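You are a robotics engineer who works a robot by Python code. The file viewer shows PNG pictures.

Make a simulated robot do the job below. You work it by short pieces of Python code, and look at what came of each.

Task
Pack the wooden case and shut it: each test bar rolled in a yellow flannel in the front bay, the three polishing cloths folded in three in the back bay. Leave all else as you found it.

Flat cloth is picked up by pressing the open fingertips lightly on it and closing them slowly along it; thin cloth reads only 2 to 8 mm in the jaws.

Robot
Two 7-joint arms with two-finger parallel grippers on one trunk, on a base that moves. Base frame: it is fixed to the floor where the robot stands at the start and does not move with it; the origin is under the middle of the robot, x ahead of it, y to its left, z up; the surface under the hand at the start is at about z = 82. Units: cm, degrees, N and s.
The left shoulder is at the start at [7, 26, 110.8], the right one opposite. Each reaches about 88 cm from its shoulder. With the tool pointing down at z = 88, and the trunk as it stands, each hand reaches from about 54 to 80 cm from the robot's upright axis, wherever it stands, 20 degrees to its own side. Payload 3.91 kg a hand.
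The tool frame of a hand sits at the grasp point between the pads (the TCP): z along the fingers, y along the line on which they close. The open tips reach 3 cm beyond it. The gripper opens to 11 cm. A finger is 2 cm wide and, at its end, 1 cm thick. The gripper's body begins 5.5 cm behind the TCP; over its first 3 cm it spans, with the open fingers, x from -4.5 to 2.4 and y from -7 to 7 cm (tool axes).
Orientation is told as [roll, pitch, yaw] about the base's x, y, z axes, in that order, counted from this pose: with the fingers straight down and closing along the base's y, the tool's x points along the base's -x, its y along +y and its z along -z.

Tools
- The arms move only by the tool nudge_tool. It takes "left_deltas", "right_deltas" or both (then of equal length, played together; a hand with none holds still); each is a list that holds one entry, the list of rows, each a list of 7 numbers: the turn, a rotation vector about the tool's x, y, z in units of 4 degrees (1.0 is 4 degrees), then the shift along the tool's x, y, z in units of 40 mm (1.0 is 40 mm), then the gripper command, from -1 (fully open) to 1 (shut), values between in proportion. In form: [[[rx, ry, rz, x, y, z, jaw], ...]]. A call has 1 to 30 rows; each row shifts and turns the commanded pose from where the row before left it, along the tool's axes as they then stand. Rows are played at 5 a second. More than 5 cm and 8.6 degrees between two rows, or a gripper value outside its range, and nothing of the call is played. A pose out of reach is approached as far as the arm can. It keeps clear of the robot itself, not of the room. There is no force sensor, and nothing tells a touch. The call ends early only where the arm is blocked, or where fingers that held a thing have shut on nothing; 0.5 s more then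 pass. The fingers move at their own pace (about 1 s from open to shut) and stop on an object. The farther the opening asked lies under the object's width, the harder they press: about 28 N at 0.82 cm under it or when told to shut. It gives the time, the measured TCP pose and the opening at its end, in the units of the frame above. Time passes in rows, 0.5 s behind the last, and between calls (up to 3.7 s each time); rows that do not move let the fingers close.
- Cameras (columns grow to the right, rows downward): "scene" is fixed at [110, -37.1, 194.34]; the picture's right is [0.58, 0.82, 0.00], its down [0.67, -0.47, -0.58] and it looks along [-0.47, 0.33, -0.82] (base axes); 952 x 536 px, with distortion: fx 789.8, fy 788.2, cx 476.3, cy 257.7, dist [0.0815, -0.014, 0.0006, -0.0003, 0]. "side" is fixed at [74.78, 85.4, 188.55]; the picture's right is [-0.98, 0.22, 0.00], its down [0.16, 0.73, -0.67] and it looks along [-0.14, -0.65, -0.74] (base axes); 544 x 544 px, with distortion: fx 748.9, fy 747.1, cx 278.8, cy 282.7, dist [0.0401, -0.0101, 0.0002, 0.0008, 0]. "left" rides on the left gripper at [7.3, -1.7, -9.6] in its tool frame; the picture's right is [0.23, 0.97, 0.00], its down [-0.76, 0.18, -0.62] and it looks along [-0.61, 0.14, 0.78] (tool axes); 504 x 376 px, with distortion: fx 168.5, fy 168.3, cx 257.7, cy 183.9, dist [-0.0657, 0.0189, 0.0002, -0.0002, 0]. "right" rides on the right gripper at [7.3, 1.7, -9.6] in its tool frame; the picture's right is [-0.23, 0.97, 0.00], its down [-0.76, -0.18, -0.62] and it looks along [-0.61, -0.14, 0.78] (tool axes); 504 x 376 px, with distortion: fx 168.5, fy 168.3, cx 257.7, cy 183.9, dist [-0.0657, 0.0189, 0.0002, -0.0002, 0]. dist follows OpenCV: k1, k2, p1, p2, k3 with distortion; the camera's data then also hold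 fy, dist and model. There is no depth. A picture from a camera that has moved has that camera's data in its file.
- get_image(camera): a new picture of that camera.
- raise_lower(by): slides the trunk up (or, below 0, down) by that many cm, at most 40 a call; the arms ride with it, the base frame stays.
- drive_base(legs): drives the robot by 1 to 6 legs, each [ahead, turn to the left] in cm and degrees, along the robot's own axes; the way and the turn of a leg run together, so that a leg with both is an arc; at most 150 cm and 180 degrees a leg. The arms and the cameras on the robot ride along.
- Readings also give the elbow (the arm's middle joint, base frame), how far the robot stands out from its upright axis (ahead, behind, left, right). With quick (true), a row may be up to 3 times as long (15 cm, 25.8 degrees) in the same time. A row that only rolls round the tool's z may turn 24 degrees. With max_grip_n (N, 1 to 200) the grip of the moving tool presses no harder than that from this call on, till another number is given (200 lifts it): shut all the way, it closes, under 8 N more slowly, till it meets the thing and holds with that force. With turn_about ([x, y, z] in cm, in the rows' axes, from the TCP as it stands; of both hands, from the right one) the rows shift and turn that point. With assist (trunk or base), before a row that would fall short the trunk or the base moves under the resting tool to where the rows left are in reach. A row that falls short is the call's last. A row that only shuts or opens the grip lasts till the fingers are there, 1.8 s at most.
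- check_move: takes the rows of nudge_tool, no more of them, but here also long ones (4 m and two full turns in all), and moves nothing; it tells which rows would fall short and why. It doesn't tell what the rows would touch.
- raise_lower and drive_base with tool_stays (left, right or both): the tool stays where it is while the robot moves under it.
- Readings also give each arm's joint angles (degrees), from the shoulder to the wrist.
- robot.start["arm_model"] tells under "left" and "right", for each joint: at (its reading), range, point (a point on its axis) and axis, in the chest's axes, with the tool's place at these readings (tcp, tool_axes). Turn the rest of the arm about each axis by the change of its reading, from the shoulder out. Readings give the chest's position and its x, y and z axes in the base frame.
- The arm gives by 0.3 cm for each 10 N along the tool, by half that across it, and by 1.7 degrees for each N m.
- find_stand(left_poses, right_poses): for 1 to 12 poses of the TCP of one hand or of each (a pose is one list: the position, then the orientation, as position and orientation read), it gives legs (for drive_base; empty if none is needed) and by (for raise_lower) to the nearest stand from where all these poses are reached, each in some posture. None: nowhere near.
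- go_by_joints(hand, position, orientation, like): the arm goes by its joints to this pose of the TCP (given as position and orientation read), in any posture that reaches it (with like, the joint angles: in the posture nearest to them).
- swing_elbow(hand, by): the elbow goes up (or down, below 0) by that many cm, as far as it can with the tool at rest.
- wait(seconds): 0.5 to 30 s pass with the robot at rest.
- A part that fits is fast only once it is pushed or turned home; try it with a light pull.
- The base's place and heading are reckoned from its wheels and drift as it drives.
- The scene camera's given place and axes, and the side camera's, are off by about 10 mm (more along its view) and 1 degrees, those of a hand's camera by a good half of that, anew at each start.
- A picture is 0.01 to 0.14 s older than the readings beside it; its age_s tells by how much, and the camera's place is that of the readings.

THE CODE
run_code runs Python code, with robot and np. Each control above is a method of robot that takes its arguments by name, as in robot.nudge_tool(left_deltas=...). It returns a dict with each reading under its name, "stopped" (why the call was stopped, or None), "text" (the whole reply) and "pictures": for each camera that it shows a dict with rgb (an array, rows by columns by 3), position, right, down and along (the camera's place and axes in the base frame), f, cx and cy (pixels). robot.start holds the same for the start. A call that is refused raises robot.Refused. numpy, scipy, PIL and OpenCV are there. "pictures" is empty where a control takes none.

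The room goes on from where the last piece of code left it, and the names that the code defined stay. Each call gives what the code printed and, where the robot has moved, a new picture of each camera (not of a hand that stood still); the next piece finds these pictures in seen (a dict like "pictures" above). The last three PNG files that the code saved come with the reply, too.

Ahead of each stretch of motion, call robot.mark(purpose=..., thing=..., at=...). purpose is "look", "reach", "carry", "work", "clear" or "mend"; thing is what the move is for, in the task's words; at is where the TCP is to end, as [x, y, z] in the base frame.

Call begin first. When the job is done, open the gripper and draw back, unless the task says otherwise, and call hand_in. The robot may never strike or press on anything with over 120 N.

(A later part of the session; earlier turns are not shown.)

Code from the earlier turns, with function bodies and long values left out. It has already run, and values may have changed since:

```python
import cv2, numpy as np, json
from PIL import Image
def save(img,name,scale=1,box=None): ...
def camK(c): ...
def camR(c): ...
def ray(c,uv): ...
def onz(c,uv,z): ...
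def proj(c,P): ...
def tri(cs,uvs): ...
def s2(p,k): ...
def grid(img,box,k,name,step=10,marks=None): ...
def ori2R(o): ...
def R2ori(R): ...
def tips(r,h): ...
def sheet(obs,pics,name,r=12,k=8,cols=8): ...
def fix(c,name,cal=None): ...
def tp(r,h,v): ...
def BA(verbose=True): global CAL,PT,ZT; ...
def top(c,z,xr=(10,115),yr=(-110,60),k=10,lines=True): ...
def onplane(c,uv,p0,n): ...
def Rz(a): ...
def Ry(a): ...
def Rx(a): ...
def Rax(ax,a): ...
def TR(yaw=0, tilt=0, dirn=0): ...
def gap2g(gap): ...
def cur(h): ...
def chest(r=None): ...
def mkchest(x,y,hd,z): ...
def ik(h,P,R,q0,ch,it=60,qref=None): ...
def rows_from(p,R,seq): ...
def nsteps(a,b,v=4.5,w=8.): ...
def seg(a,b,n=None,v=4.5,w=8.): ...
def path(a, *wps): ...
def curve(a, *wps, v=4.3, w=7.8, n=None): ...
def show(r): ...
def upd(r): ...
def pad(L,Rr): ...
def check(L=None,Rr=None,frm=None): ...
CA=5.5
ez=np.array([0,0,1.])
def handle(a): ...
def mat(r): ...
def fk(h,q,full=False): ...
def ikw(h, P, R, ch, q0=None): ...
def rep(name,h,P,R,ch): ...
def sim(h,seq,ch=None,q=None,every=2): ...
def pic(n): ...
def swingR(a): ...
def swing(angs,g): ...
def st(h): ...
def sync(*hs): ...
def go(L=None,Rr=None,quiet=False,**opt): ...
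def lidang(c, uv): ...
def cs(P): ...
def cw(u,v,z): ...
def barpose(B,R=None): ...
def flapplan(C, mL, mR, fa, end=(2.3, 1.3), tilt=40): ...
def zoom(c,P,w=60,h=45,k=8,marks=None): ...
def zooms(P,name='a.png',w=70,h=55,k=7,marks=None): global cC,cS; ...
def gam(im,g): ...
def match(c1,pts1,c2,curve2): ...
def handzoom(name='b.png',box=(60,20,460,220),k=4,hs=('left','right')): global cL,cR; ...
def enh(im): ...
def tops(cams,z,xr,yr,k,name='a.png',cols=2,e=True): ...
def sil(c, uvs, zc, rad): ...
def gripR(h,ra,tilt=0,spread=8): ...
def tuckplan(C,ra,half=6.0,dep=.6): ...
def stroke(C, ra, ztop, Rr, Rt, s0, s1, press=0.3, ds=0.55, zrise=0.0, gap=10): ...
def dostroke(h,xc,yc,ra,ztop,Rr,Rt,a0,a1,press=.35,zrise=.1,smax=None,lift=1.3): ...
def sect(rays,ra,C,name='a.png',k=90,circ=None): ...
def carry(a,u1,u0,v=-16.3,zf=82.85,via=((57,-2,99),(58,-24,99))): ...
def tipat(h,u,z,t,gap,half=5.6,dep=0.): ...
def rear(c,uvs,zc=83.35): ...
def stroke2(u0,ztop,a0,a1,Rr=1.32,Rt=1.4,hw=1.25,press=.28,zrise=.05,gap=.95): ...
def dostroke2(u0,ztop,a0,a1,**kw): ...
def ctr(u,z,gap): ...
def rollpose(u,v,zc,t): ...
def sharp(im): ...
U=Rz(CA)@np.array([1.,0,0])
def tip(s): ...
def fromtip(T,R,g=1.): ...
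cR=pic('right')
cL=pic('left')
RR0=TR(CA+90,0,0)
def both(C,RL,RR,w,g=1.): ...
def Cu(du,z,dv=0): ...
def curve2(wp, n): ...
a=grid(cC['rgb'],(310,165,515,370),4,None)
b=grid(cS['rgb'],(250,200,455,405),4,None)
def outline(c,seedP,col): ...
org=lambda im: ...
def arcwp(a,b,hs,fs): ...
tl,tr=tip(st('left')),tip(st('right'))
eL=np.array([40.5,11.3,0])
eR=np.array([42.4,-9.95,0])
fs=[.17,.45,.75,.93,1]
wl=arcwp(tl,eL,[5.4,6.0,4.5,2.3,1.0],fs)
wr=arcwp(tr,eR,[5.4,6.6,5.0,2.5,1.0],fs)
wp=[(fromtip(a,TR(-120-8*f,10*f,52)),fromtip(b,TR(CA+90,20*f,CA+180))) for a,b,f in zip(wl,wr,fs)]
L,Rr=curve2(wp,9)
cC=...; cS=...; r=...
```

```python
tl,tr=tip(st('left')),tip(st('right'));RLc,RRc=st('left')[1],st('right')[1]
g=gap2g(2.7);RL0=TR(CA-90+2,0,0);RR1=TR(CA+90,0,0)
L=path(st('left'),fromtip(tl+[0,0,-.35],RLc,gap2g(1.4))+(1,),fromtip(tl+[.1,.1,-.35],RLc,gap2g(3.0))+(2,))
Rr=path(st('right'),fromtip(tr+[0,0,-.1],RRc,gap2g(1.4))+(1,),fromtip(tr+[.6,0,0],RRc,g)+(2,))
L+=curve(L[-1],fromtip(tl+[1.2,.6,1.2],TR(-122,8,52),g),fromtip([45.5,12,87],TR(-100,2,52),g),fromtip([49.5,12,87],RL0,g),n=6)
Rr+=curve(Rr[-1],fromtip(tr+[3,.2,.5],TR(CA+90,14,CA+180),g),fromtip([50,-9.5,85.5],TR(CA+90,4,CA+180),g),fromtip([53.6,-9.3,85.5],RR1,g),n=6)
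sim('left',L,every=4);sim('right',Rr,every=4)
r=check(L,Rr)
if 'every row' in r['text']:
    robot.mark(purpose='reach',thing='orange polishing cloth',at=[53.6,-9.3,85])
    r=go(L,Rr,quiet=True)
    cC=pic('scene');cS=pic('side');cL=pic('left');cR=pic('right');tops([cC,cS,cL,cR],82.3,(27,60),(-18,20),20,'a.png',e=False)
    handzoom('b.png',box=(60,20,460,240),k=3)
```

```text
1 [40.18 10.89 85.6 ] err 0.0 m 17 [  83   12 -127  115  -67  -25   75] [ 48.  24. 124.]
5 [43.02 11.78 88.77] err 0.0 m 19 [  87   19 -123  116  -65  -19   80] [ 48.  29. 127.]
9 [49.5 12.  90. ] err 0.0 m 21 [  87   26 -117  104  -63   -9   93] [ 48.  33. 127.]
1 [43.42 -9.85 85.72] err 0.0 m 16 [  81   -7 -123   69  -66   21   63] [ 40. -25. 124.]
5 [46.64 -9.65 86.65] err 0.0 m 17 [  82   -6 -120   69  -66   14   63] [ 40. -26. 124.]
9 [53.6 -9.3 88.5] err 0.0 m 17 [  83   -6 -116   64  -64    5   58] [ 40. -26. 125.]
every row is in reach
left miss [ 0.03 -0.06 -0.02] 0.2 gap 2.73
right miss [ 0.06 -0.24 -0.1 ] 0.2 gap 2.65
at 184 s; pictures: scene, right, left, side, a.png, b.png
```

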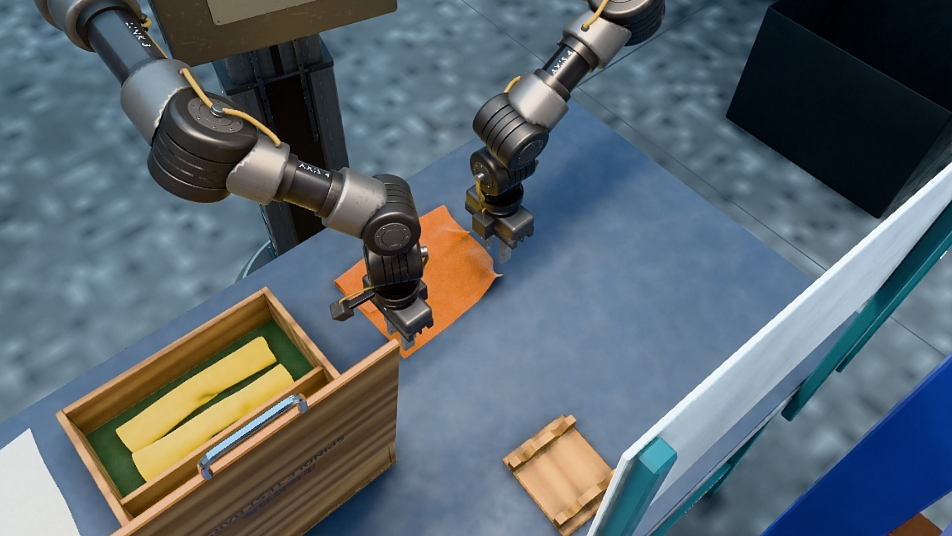

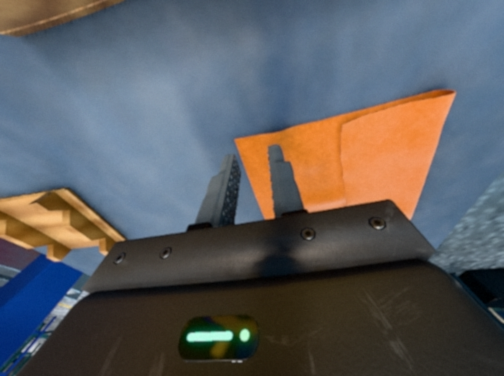

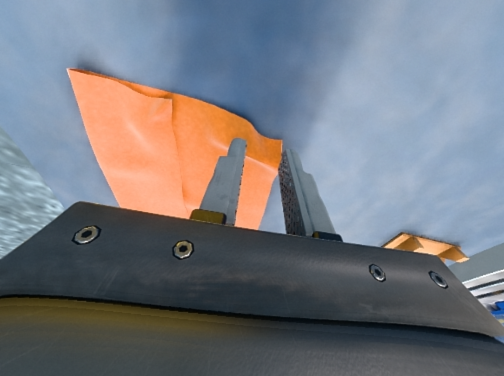

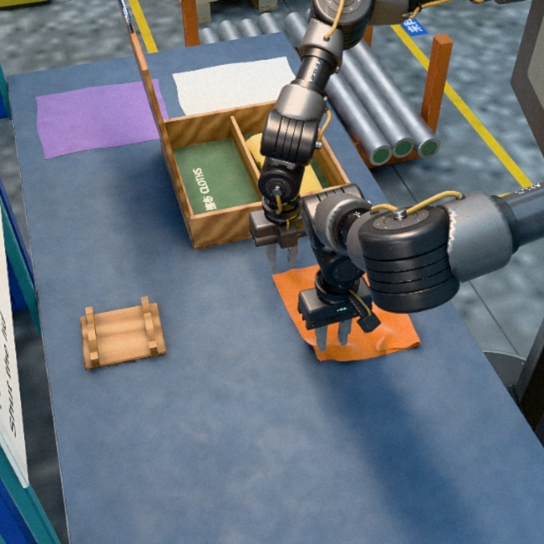

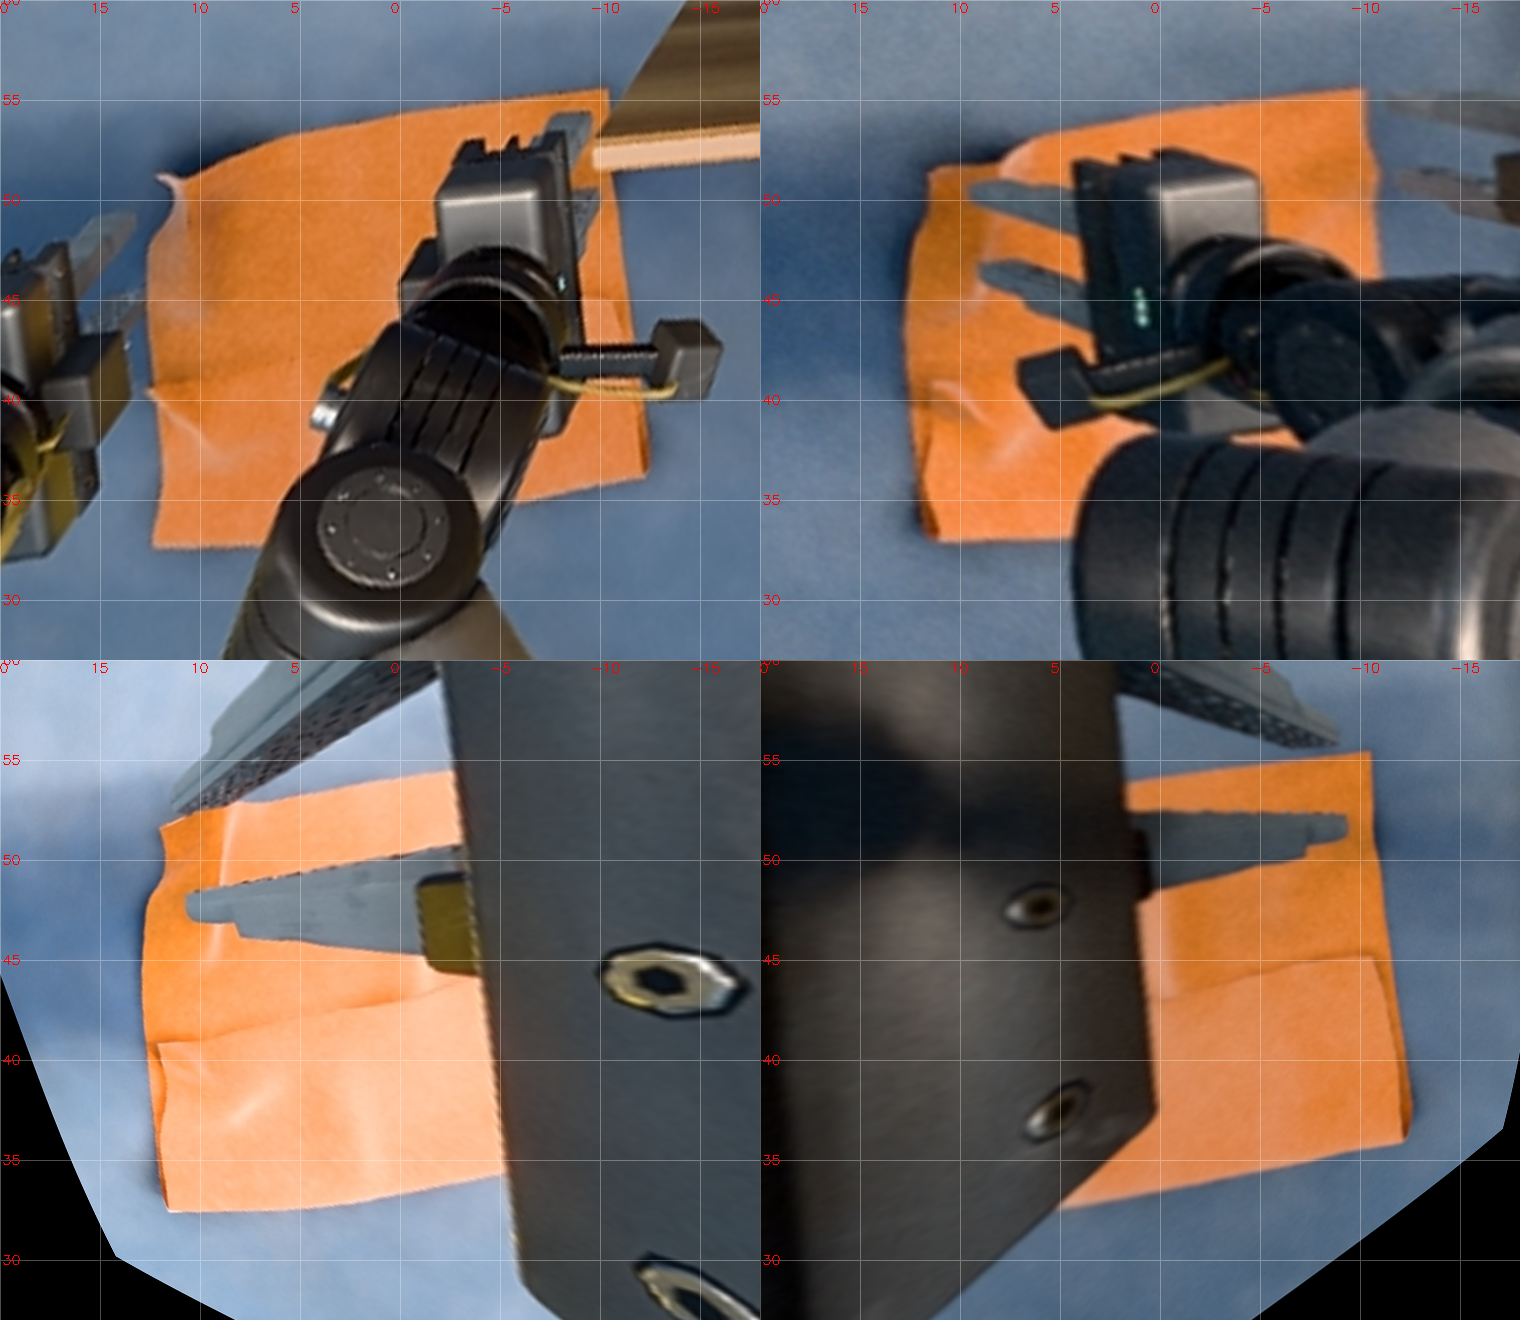

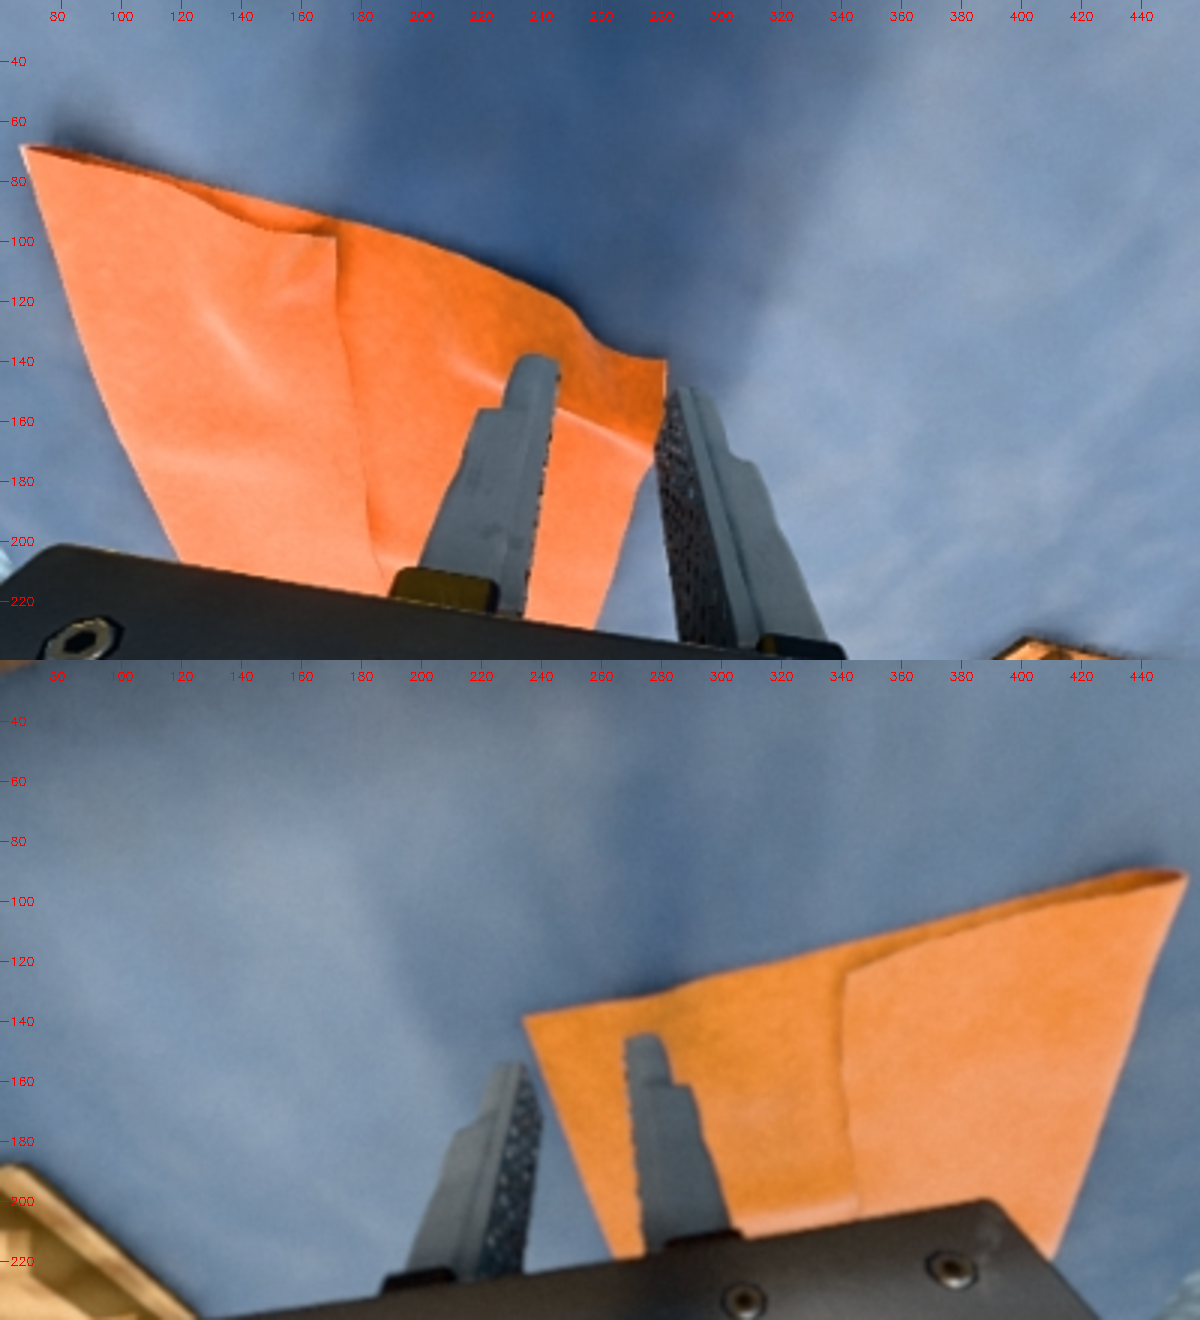

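```python
pL=np.array([49.6,12.05,84.85]);pR=np.array([53.65,-9.4,84.95])
L=path(st('left'),(pL+[0,-.1,1.8],None,None,1),(pL+[0,0,.5],None,None,1),(pL,None,None,1))
Rr=path(st('right'),(pR+[0,0,1.8],None,None,1),(pR+[0,0,.5],None,None,1),(pR,None,None,1))
r=go(L,Rr,quiet=True)
handzoom('b.png',box=(160,90,360,220),k=6)
```

```text
left miss [ 0.09 -0.1   0.29] 0.3 gap 2.7
right miss [ 0.07 -0.2   0.27] 0.5 gap 2.63
at 185 s; pictures: scene, right, left, side, b.png
```

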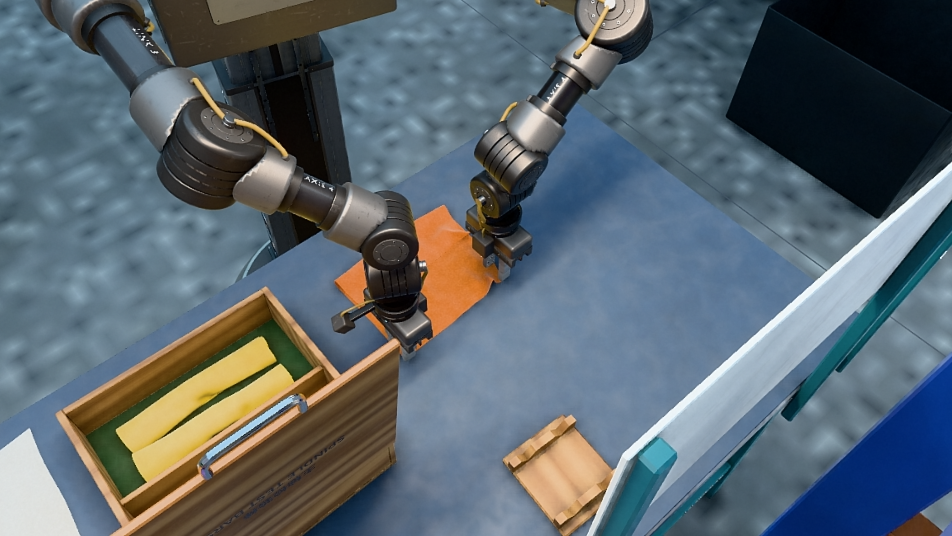

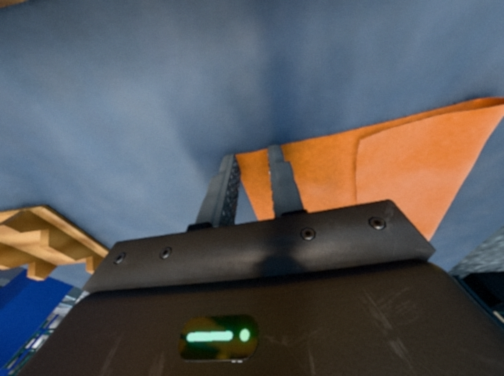

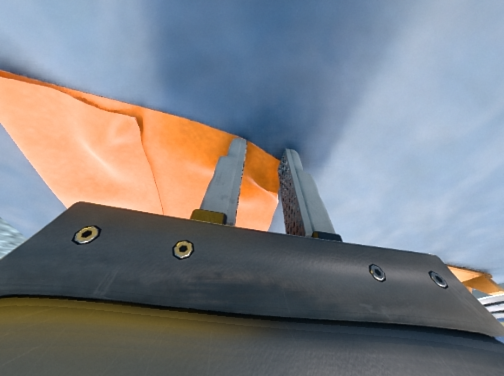

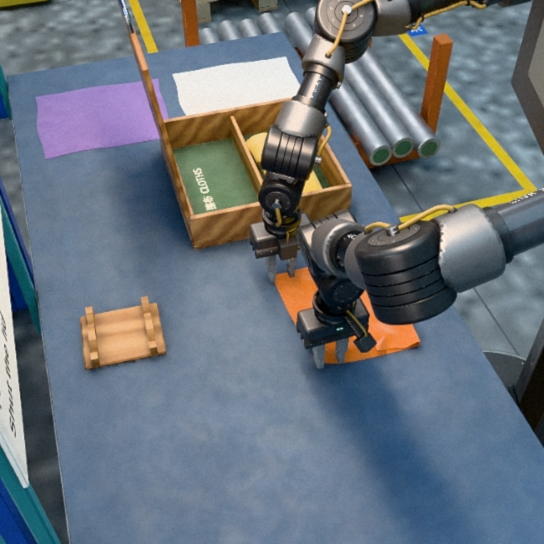

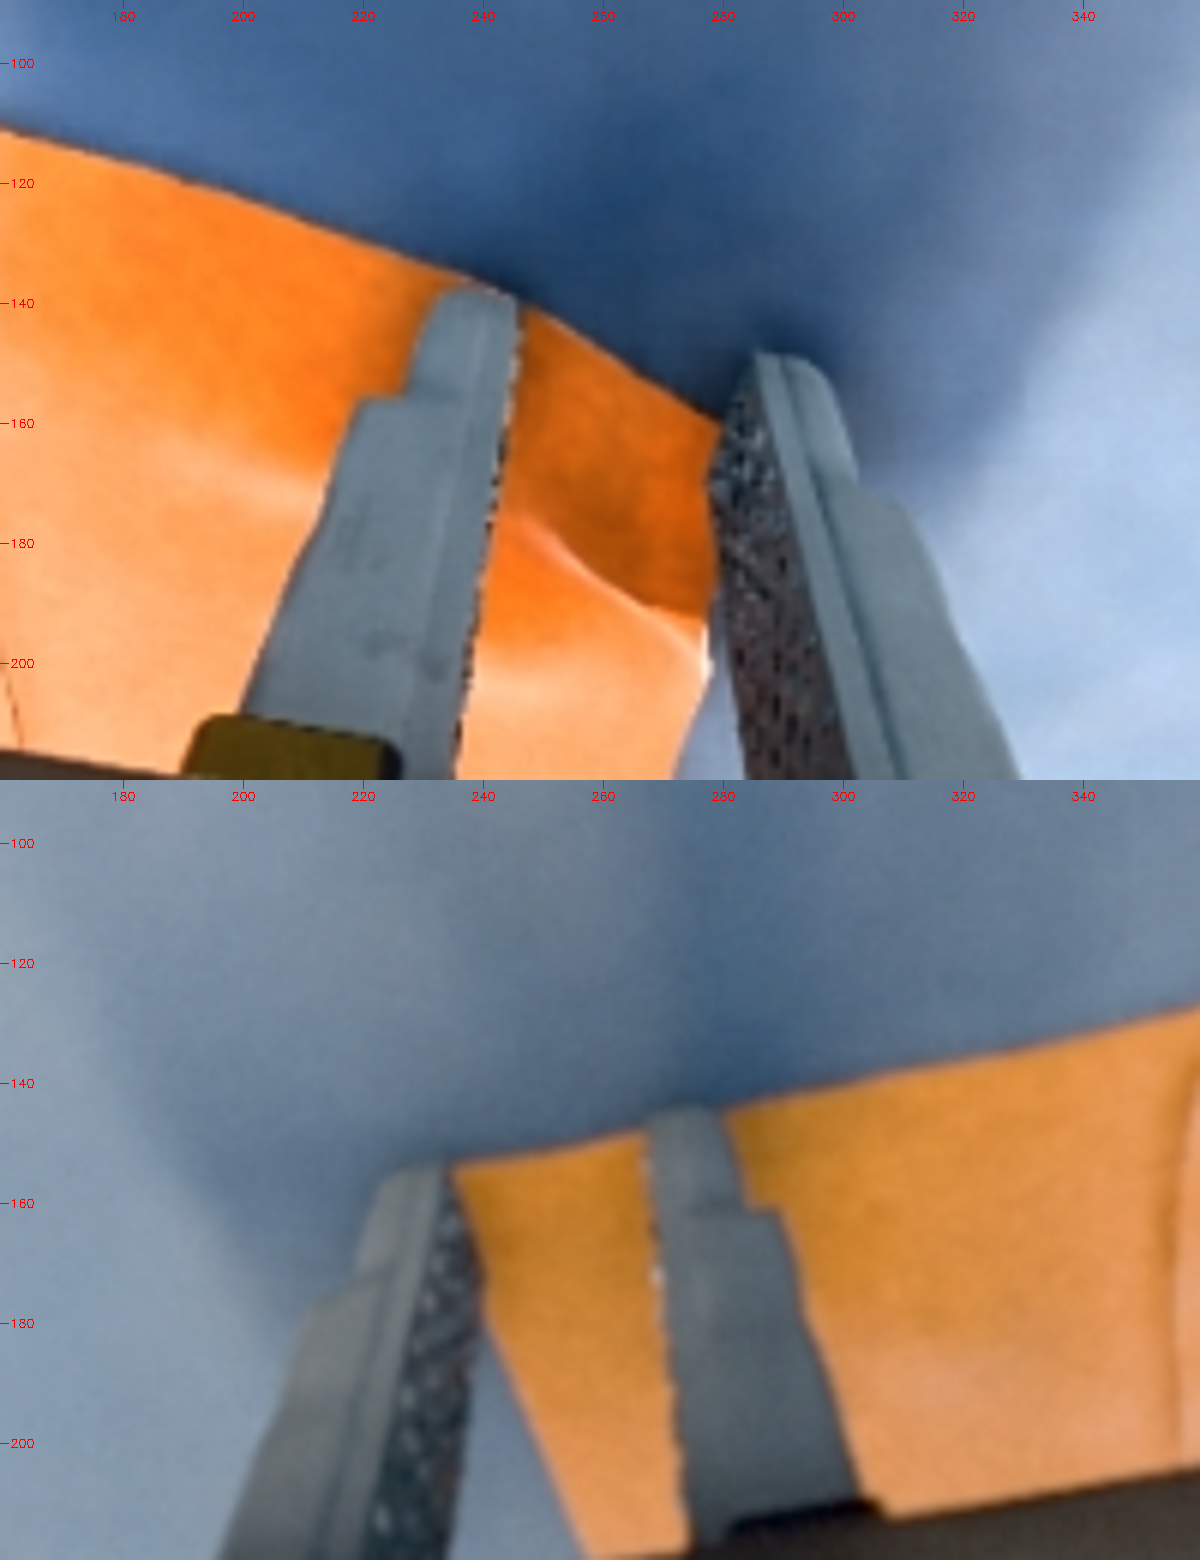

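```python
def closeseq(h,d,n=5,g0=None):
    P,R,g=st(h);return path((P,R,g),(P+d,None,1.,n),(None,None,1.,1))
r=go(closeseq('left',-U*1.0),closeseq('right',-U*1.0),quiet=True)
handzoom('b.png',box=(160,90,360,220),k=5);zooms([50,1,83],'a.png',w=80,h=75,k=5)
```

```text
left miss [ 0.23 -0.1   0.29] 0.5 gap 0.0
right miss [ 0.31 -0.1   0.27] 0.6 gap 0.0
at 186 s; pictures: scene, right, left, side, b.png, a.png
```

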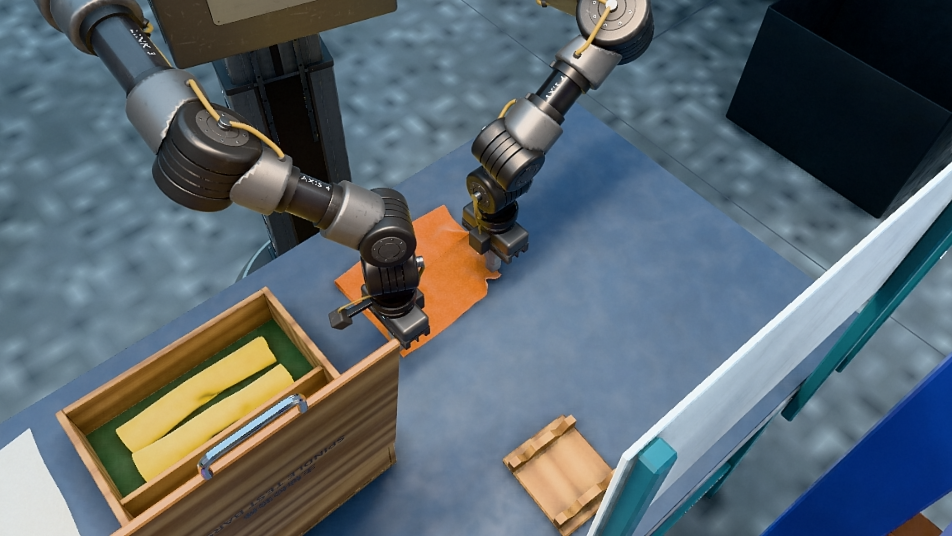

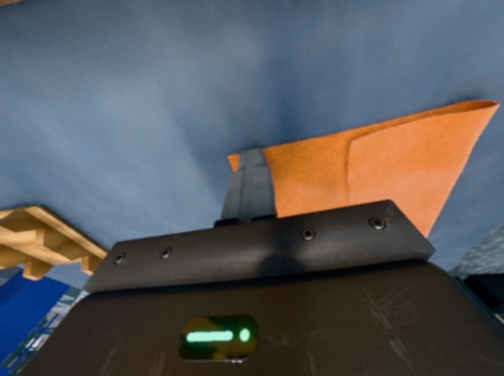

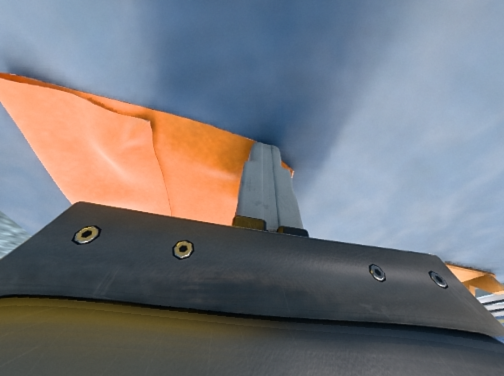

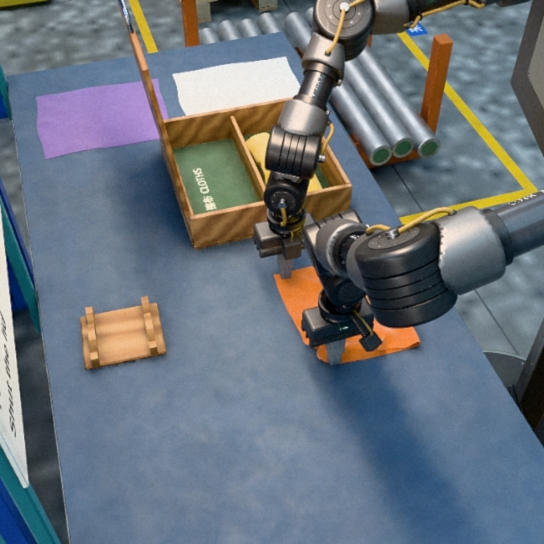

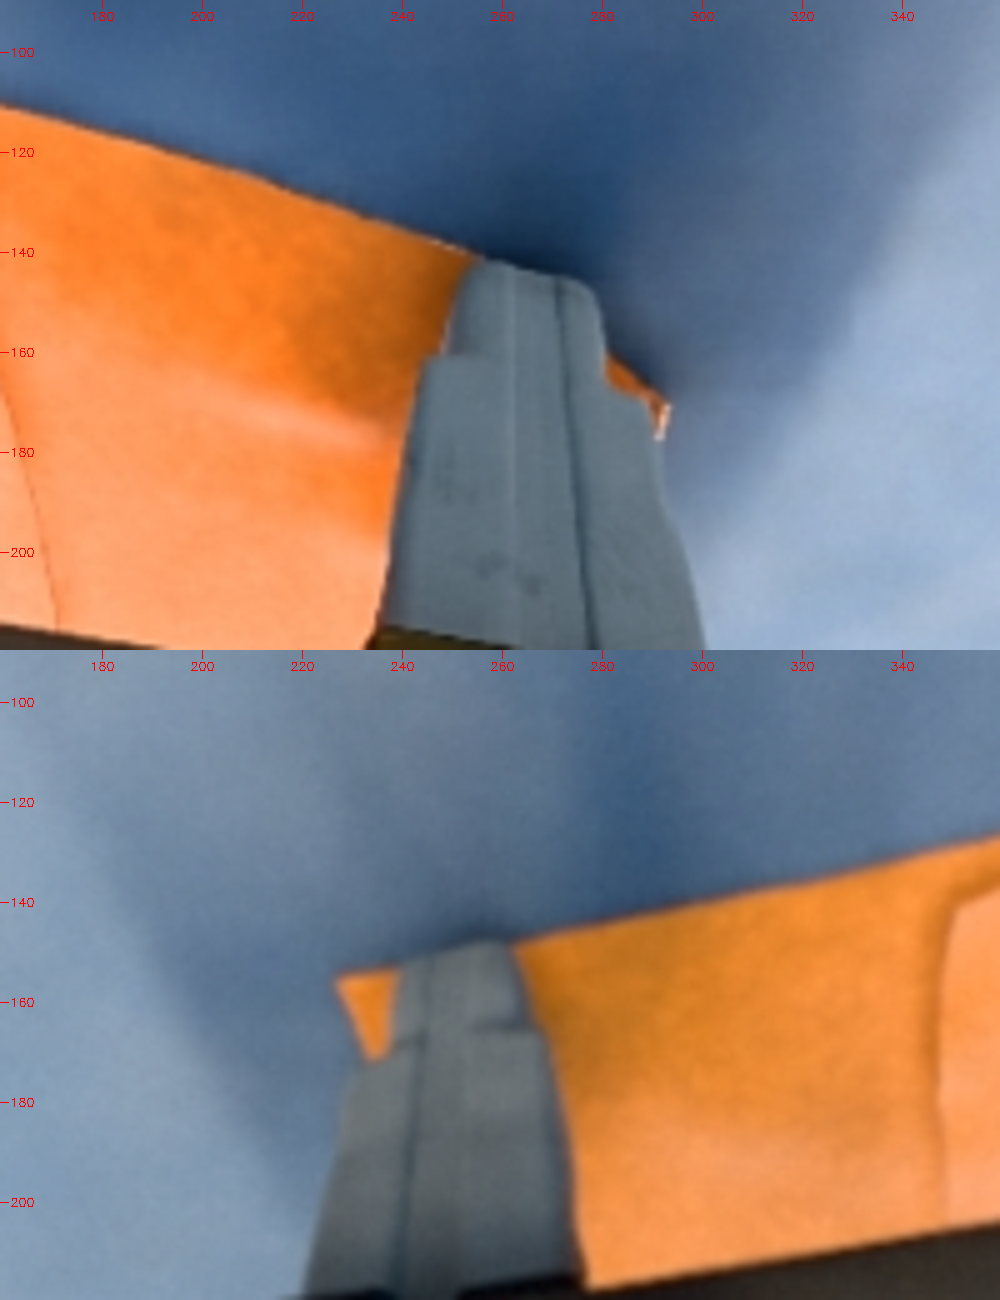

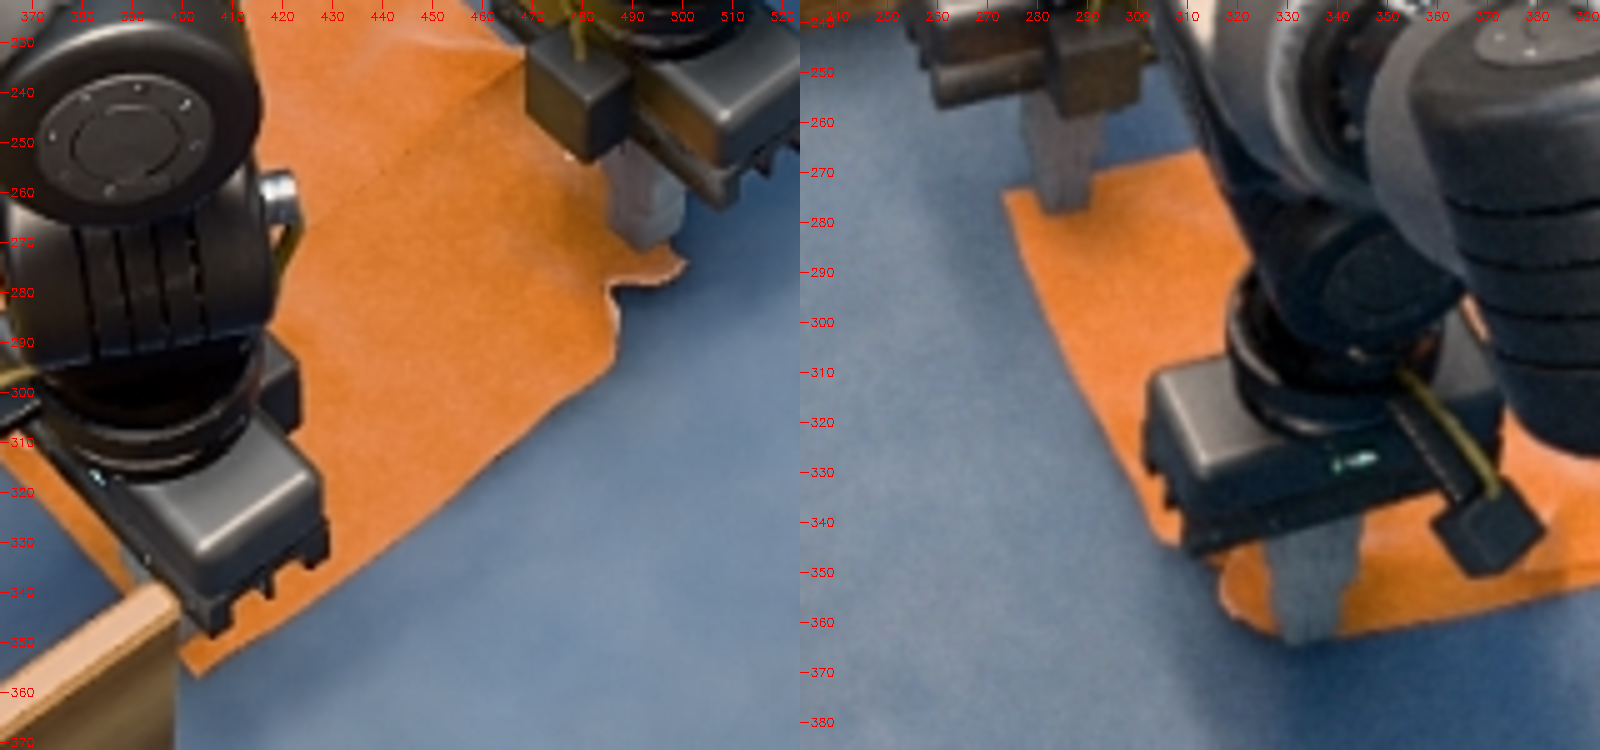

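```python
pl,pr=st('left')[0],st('right')[0]
g=gap2g(3.4);aL,aR=4,10
RLp=TR(aL-90,5,aL);RRp=TR(aR+90,5,aR)
def dirv(a): return Rz(a)@np.array([1.,0,0])
hL=np.array([32.6,10.75,0]);hR=np.array([35.9,-10.75,0])
TL=hL+dirv(aL)*.6;TRr=hR+dirv(aR)*.6
L=path(st('left'),(pl+[0,1.3,.1],None,None,1),(pl+[0,2.6,.2],None,None,1))
Rr=path(st('right'),(pr+[0,0,.6],None,None,1),(pr+[-.5,0,2],None,None,1))
L+=curve(L[-1],(pl+[-1.5,2.8,3],None,gap2g(1)),fromtip([39,12,86],RLp,g),fromtip(TL+ez*84,RLp,g),n=7)
Rr+=curve(Rr[-1],(pr+[-4,-.3,3.5],None,gap2g(1)),fromtip([41,-10.5,85.5],RRp,g),fromtip(TRr+ez*84,RRp,g),n=7)
r=check(L,Rr)
if 'every row' in r['text']:
    robot.mark(purpose='mend',thing='orange polishing cloth',at=[float(v) for v in TRr+ez*85.3])
    r=go(L,Rr,quiet=True)
    cC=pic('scene');cS=pic('side');cL=pic('left');cR=pic('right');tops([cC,cS,cL,cR],82.4,(27,60),(-18,20),20,'a.png',e=False)
    handzoom('b.png',box=(60,20,460,240),k=3)
```

```text
every row is in reach
left miss [-0.01 -0.08 -0.01] 0.3 gap 3.41
right miss [-0.08 -0.19 -0.1 ] 0.3 gap 3.41
at 189 s; pictures: scene, right, left, side, a.png, b.png
```

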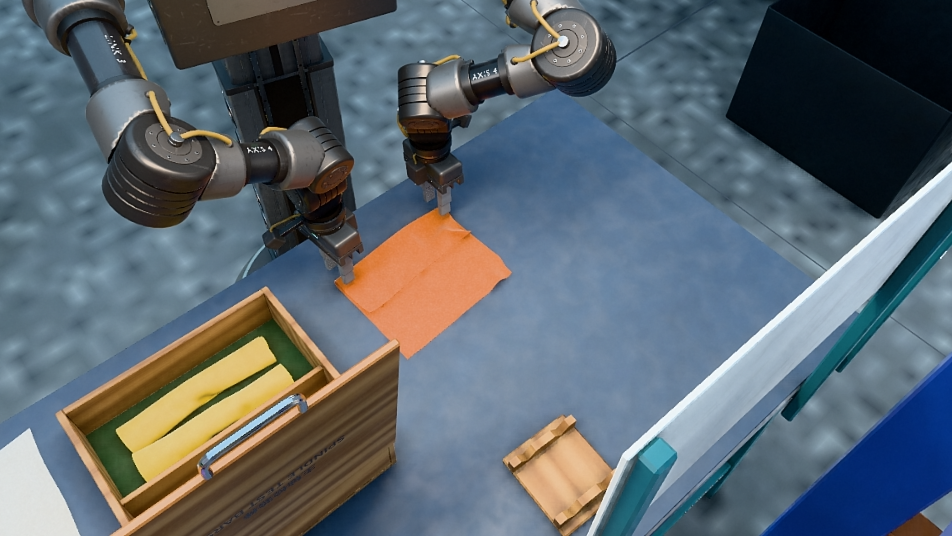

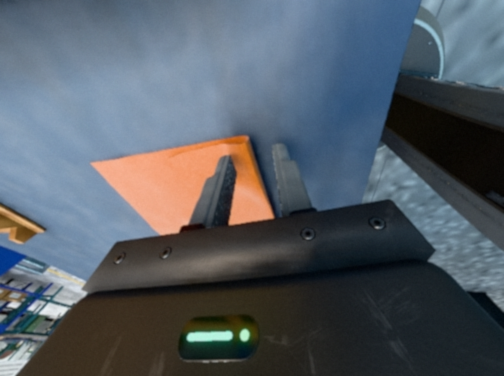

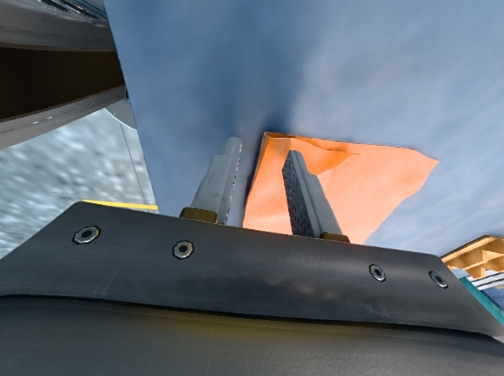

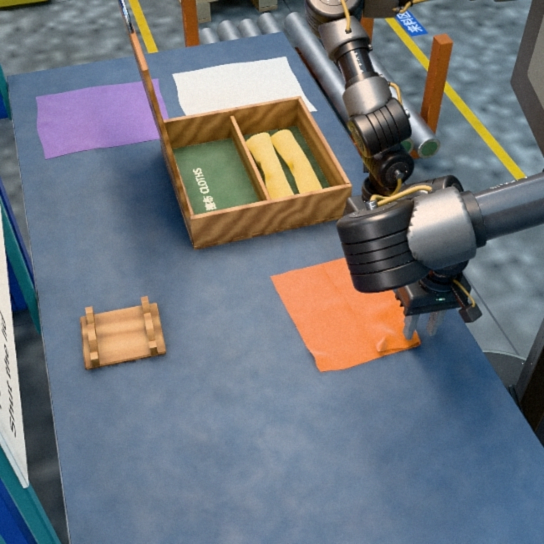

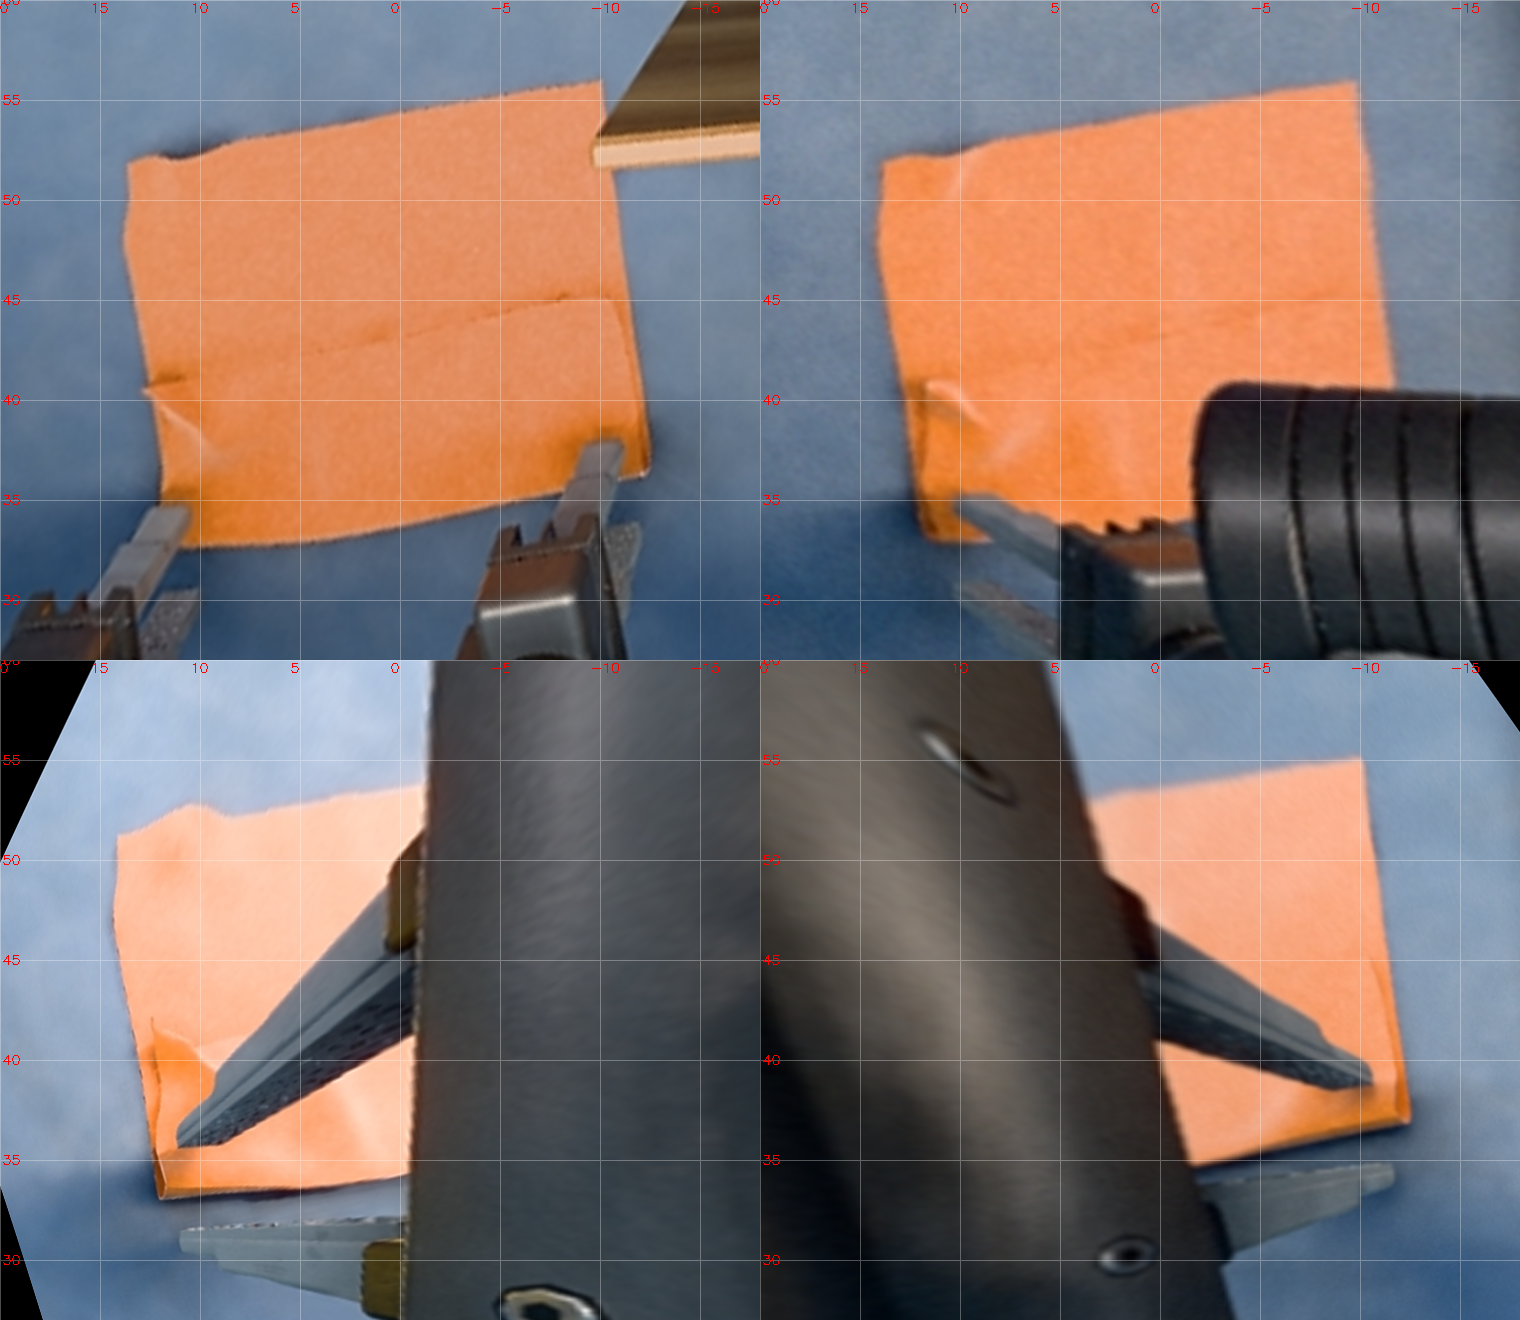

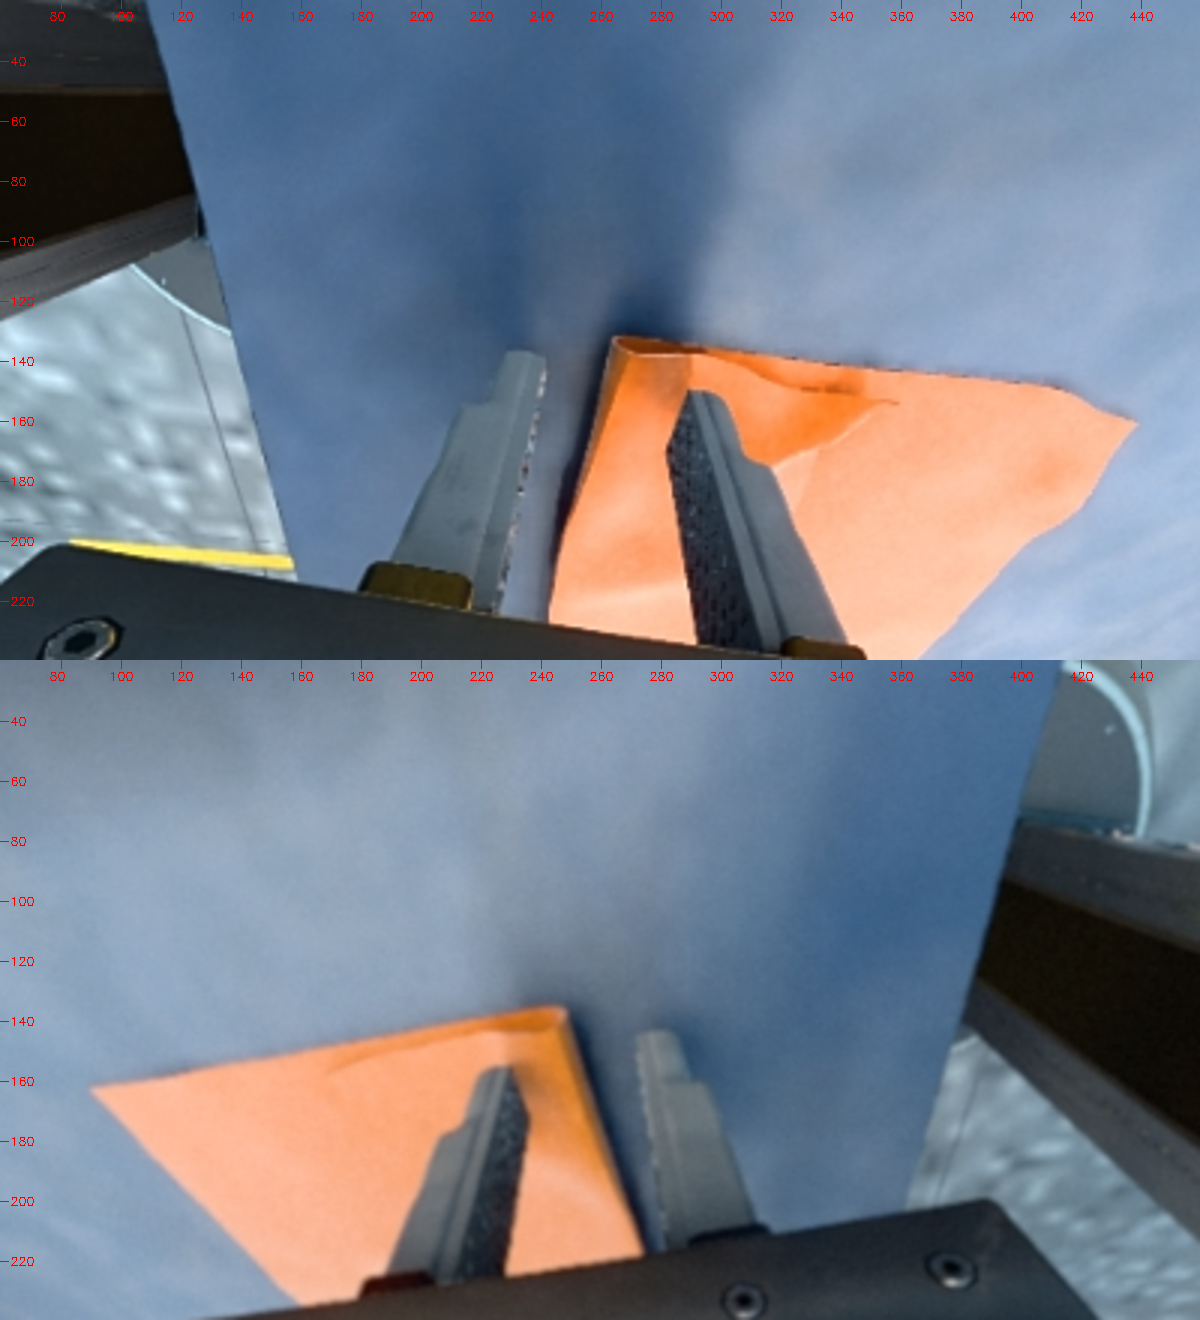

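```python
TL=np.array([33.45,10.85,81.98]);TRr=np.array([36.8,-10.45,82.08])
L=path(st('left'),fromtip(TL+[0,0,.5],RLp,g)+(1,),fromtip(TL,RLp,g)+(1,))
Rr=path(st('right'),fromtip(TRr+[0,0,.5],RRp,g)+(1,),fromtip(TRr,RRp,g)+(1,))
robot.mark(purpose='reach',thing='orange polishing cloth',at=[float(v) for v in Rr[-1][0]])
r=go(L,Rr,quiet=True)
cL0,cR0=pic('left'),pic('right')
r=go(closeseq('left',dirv(aL)*1.4,6),closeseq('right',dirv(aR)*1.4,6),quiet=True)
cL,cR=pic('left'),pic('right')
Image.fromarray(np.vstack([np.hstack([grid(gam(c['rgb'],.8),(190,105,330,205),6,None,step=20) for c in cc]) for cc in((cL0,cL),(cR0,cR))])).save('b.png')
zooms([38,0,83],'a.png',w=90,h=75,k=4)
```

```text
left miss [-0.01 -0.07  0.24] 0.2 gap 3.35
right miss [-0.02 -0.16  0.19] 0.2 gap 3.38
left miss [-0.31 -0.07  0.21] 0.5 gap 0.75
right miss [-0.31 -0.17  0.16] 0.3 gap 0.7
at 191 s; pictures: scene, right, left, side, b.png, a.png
```

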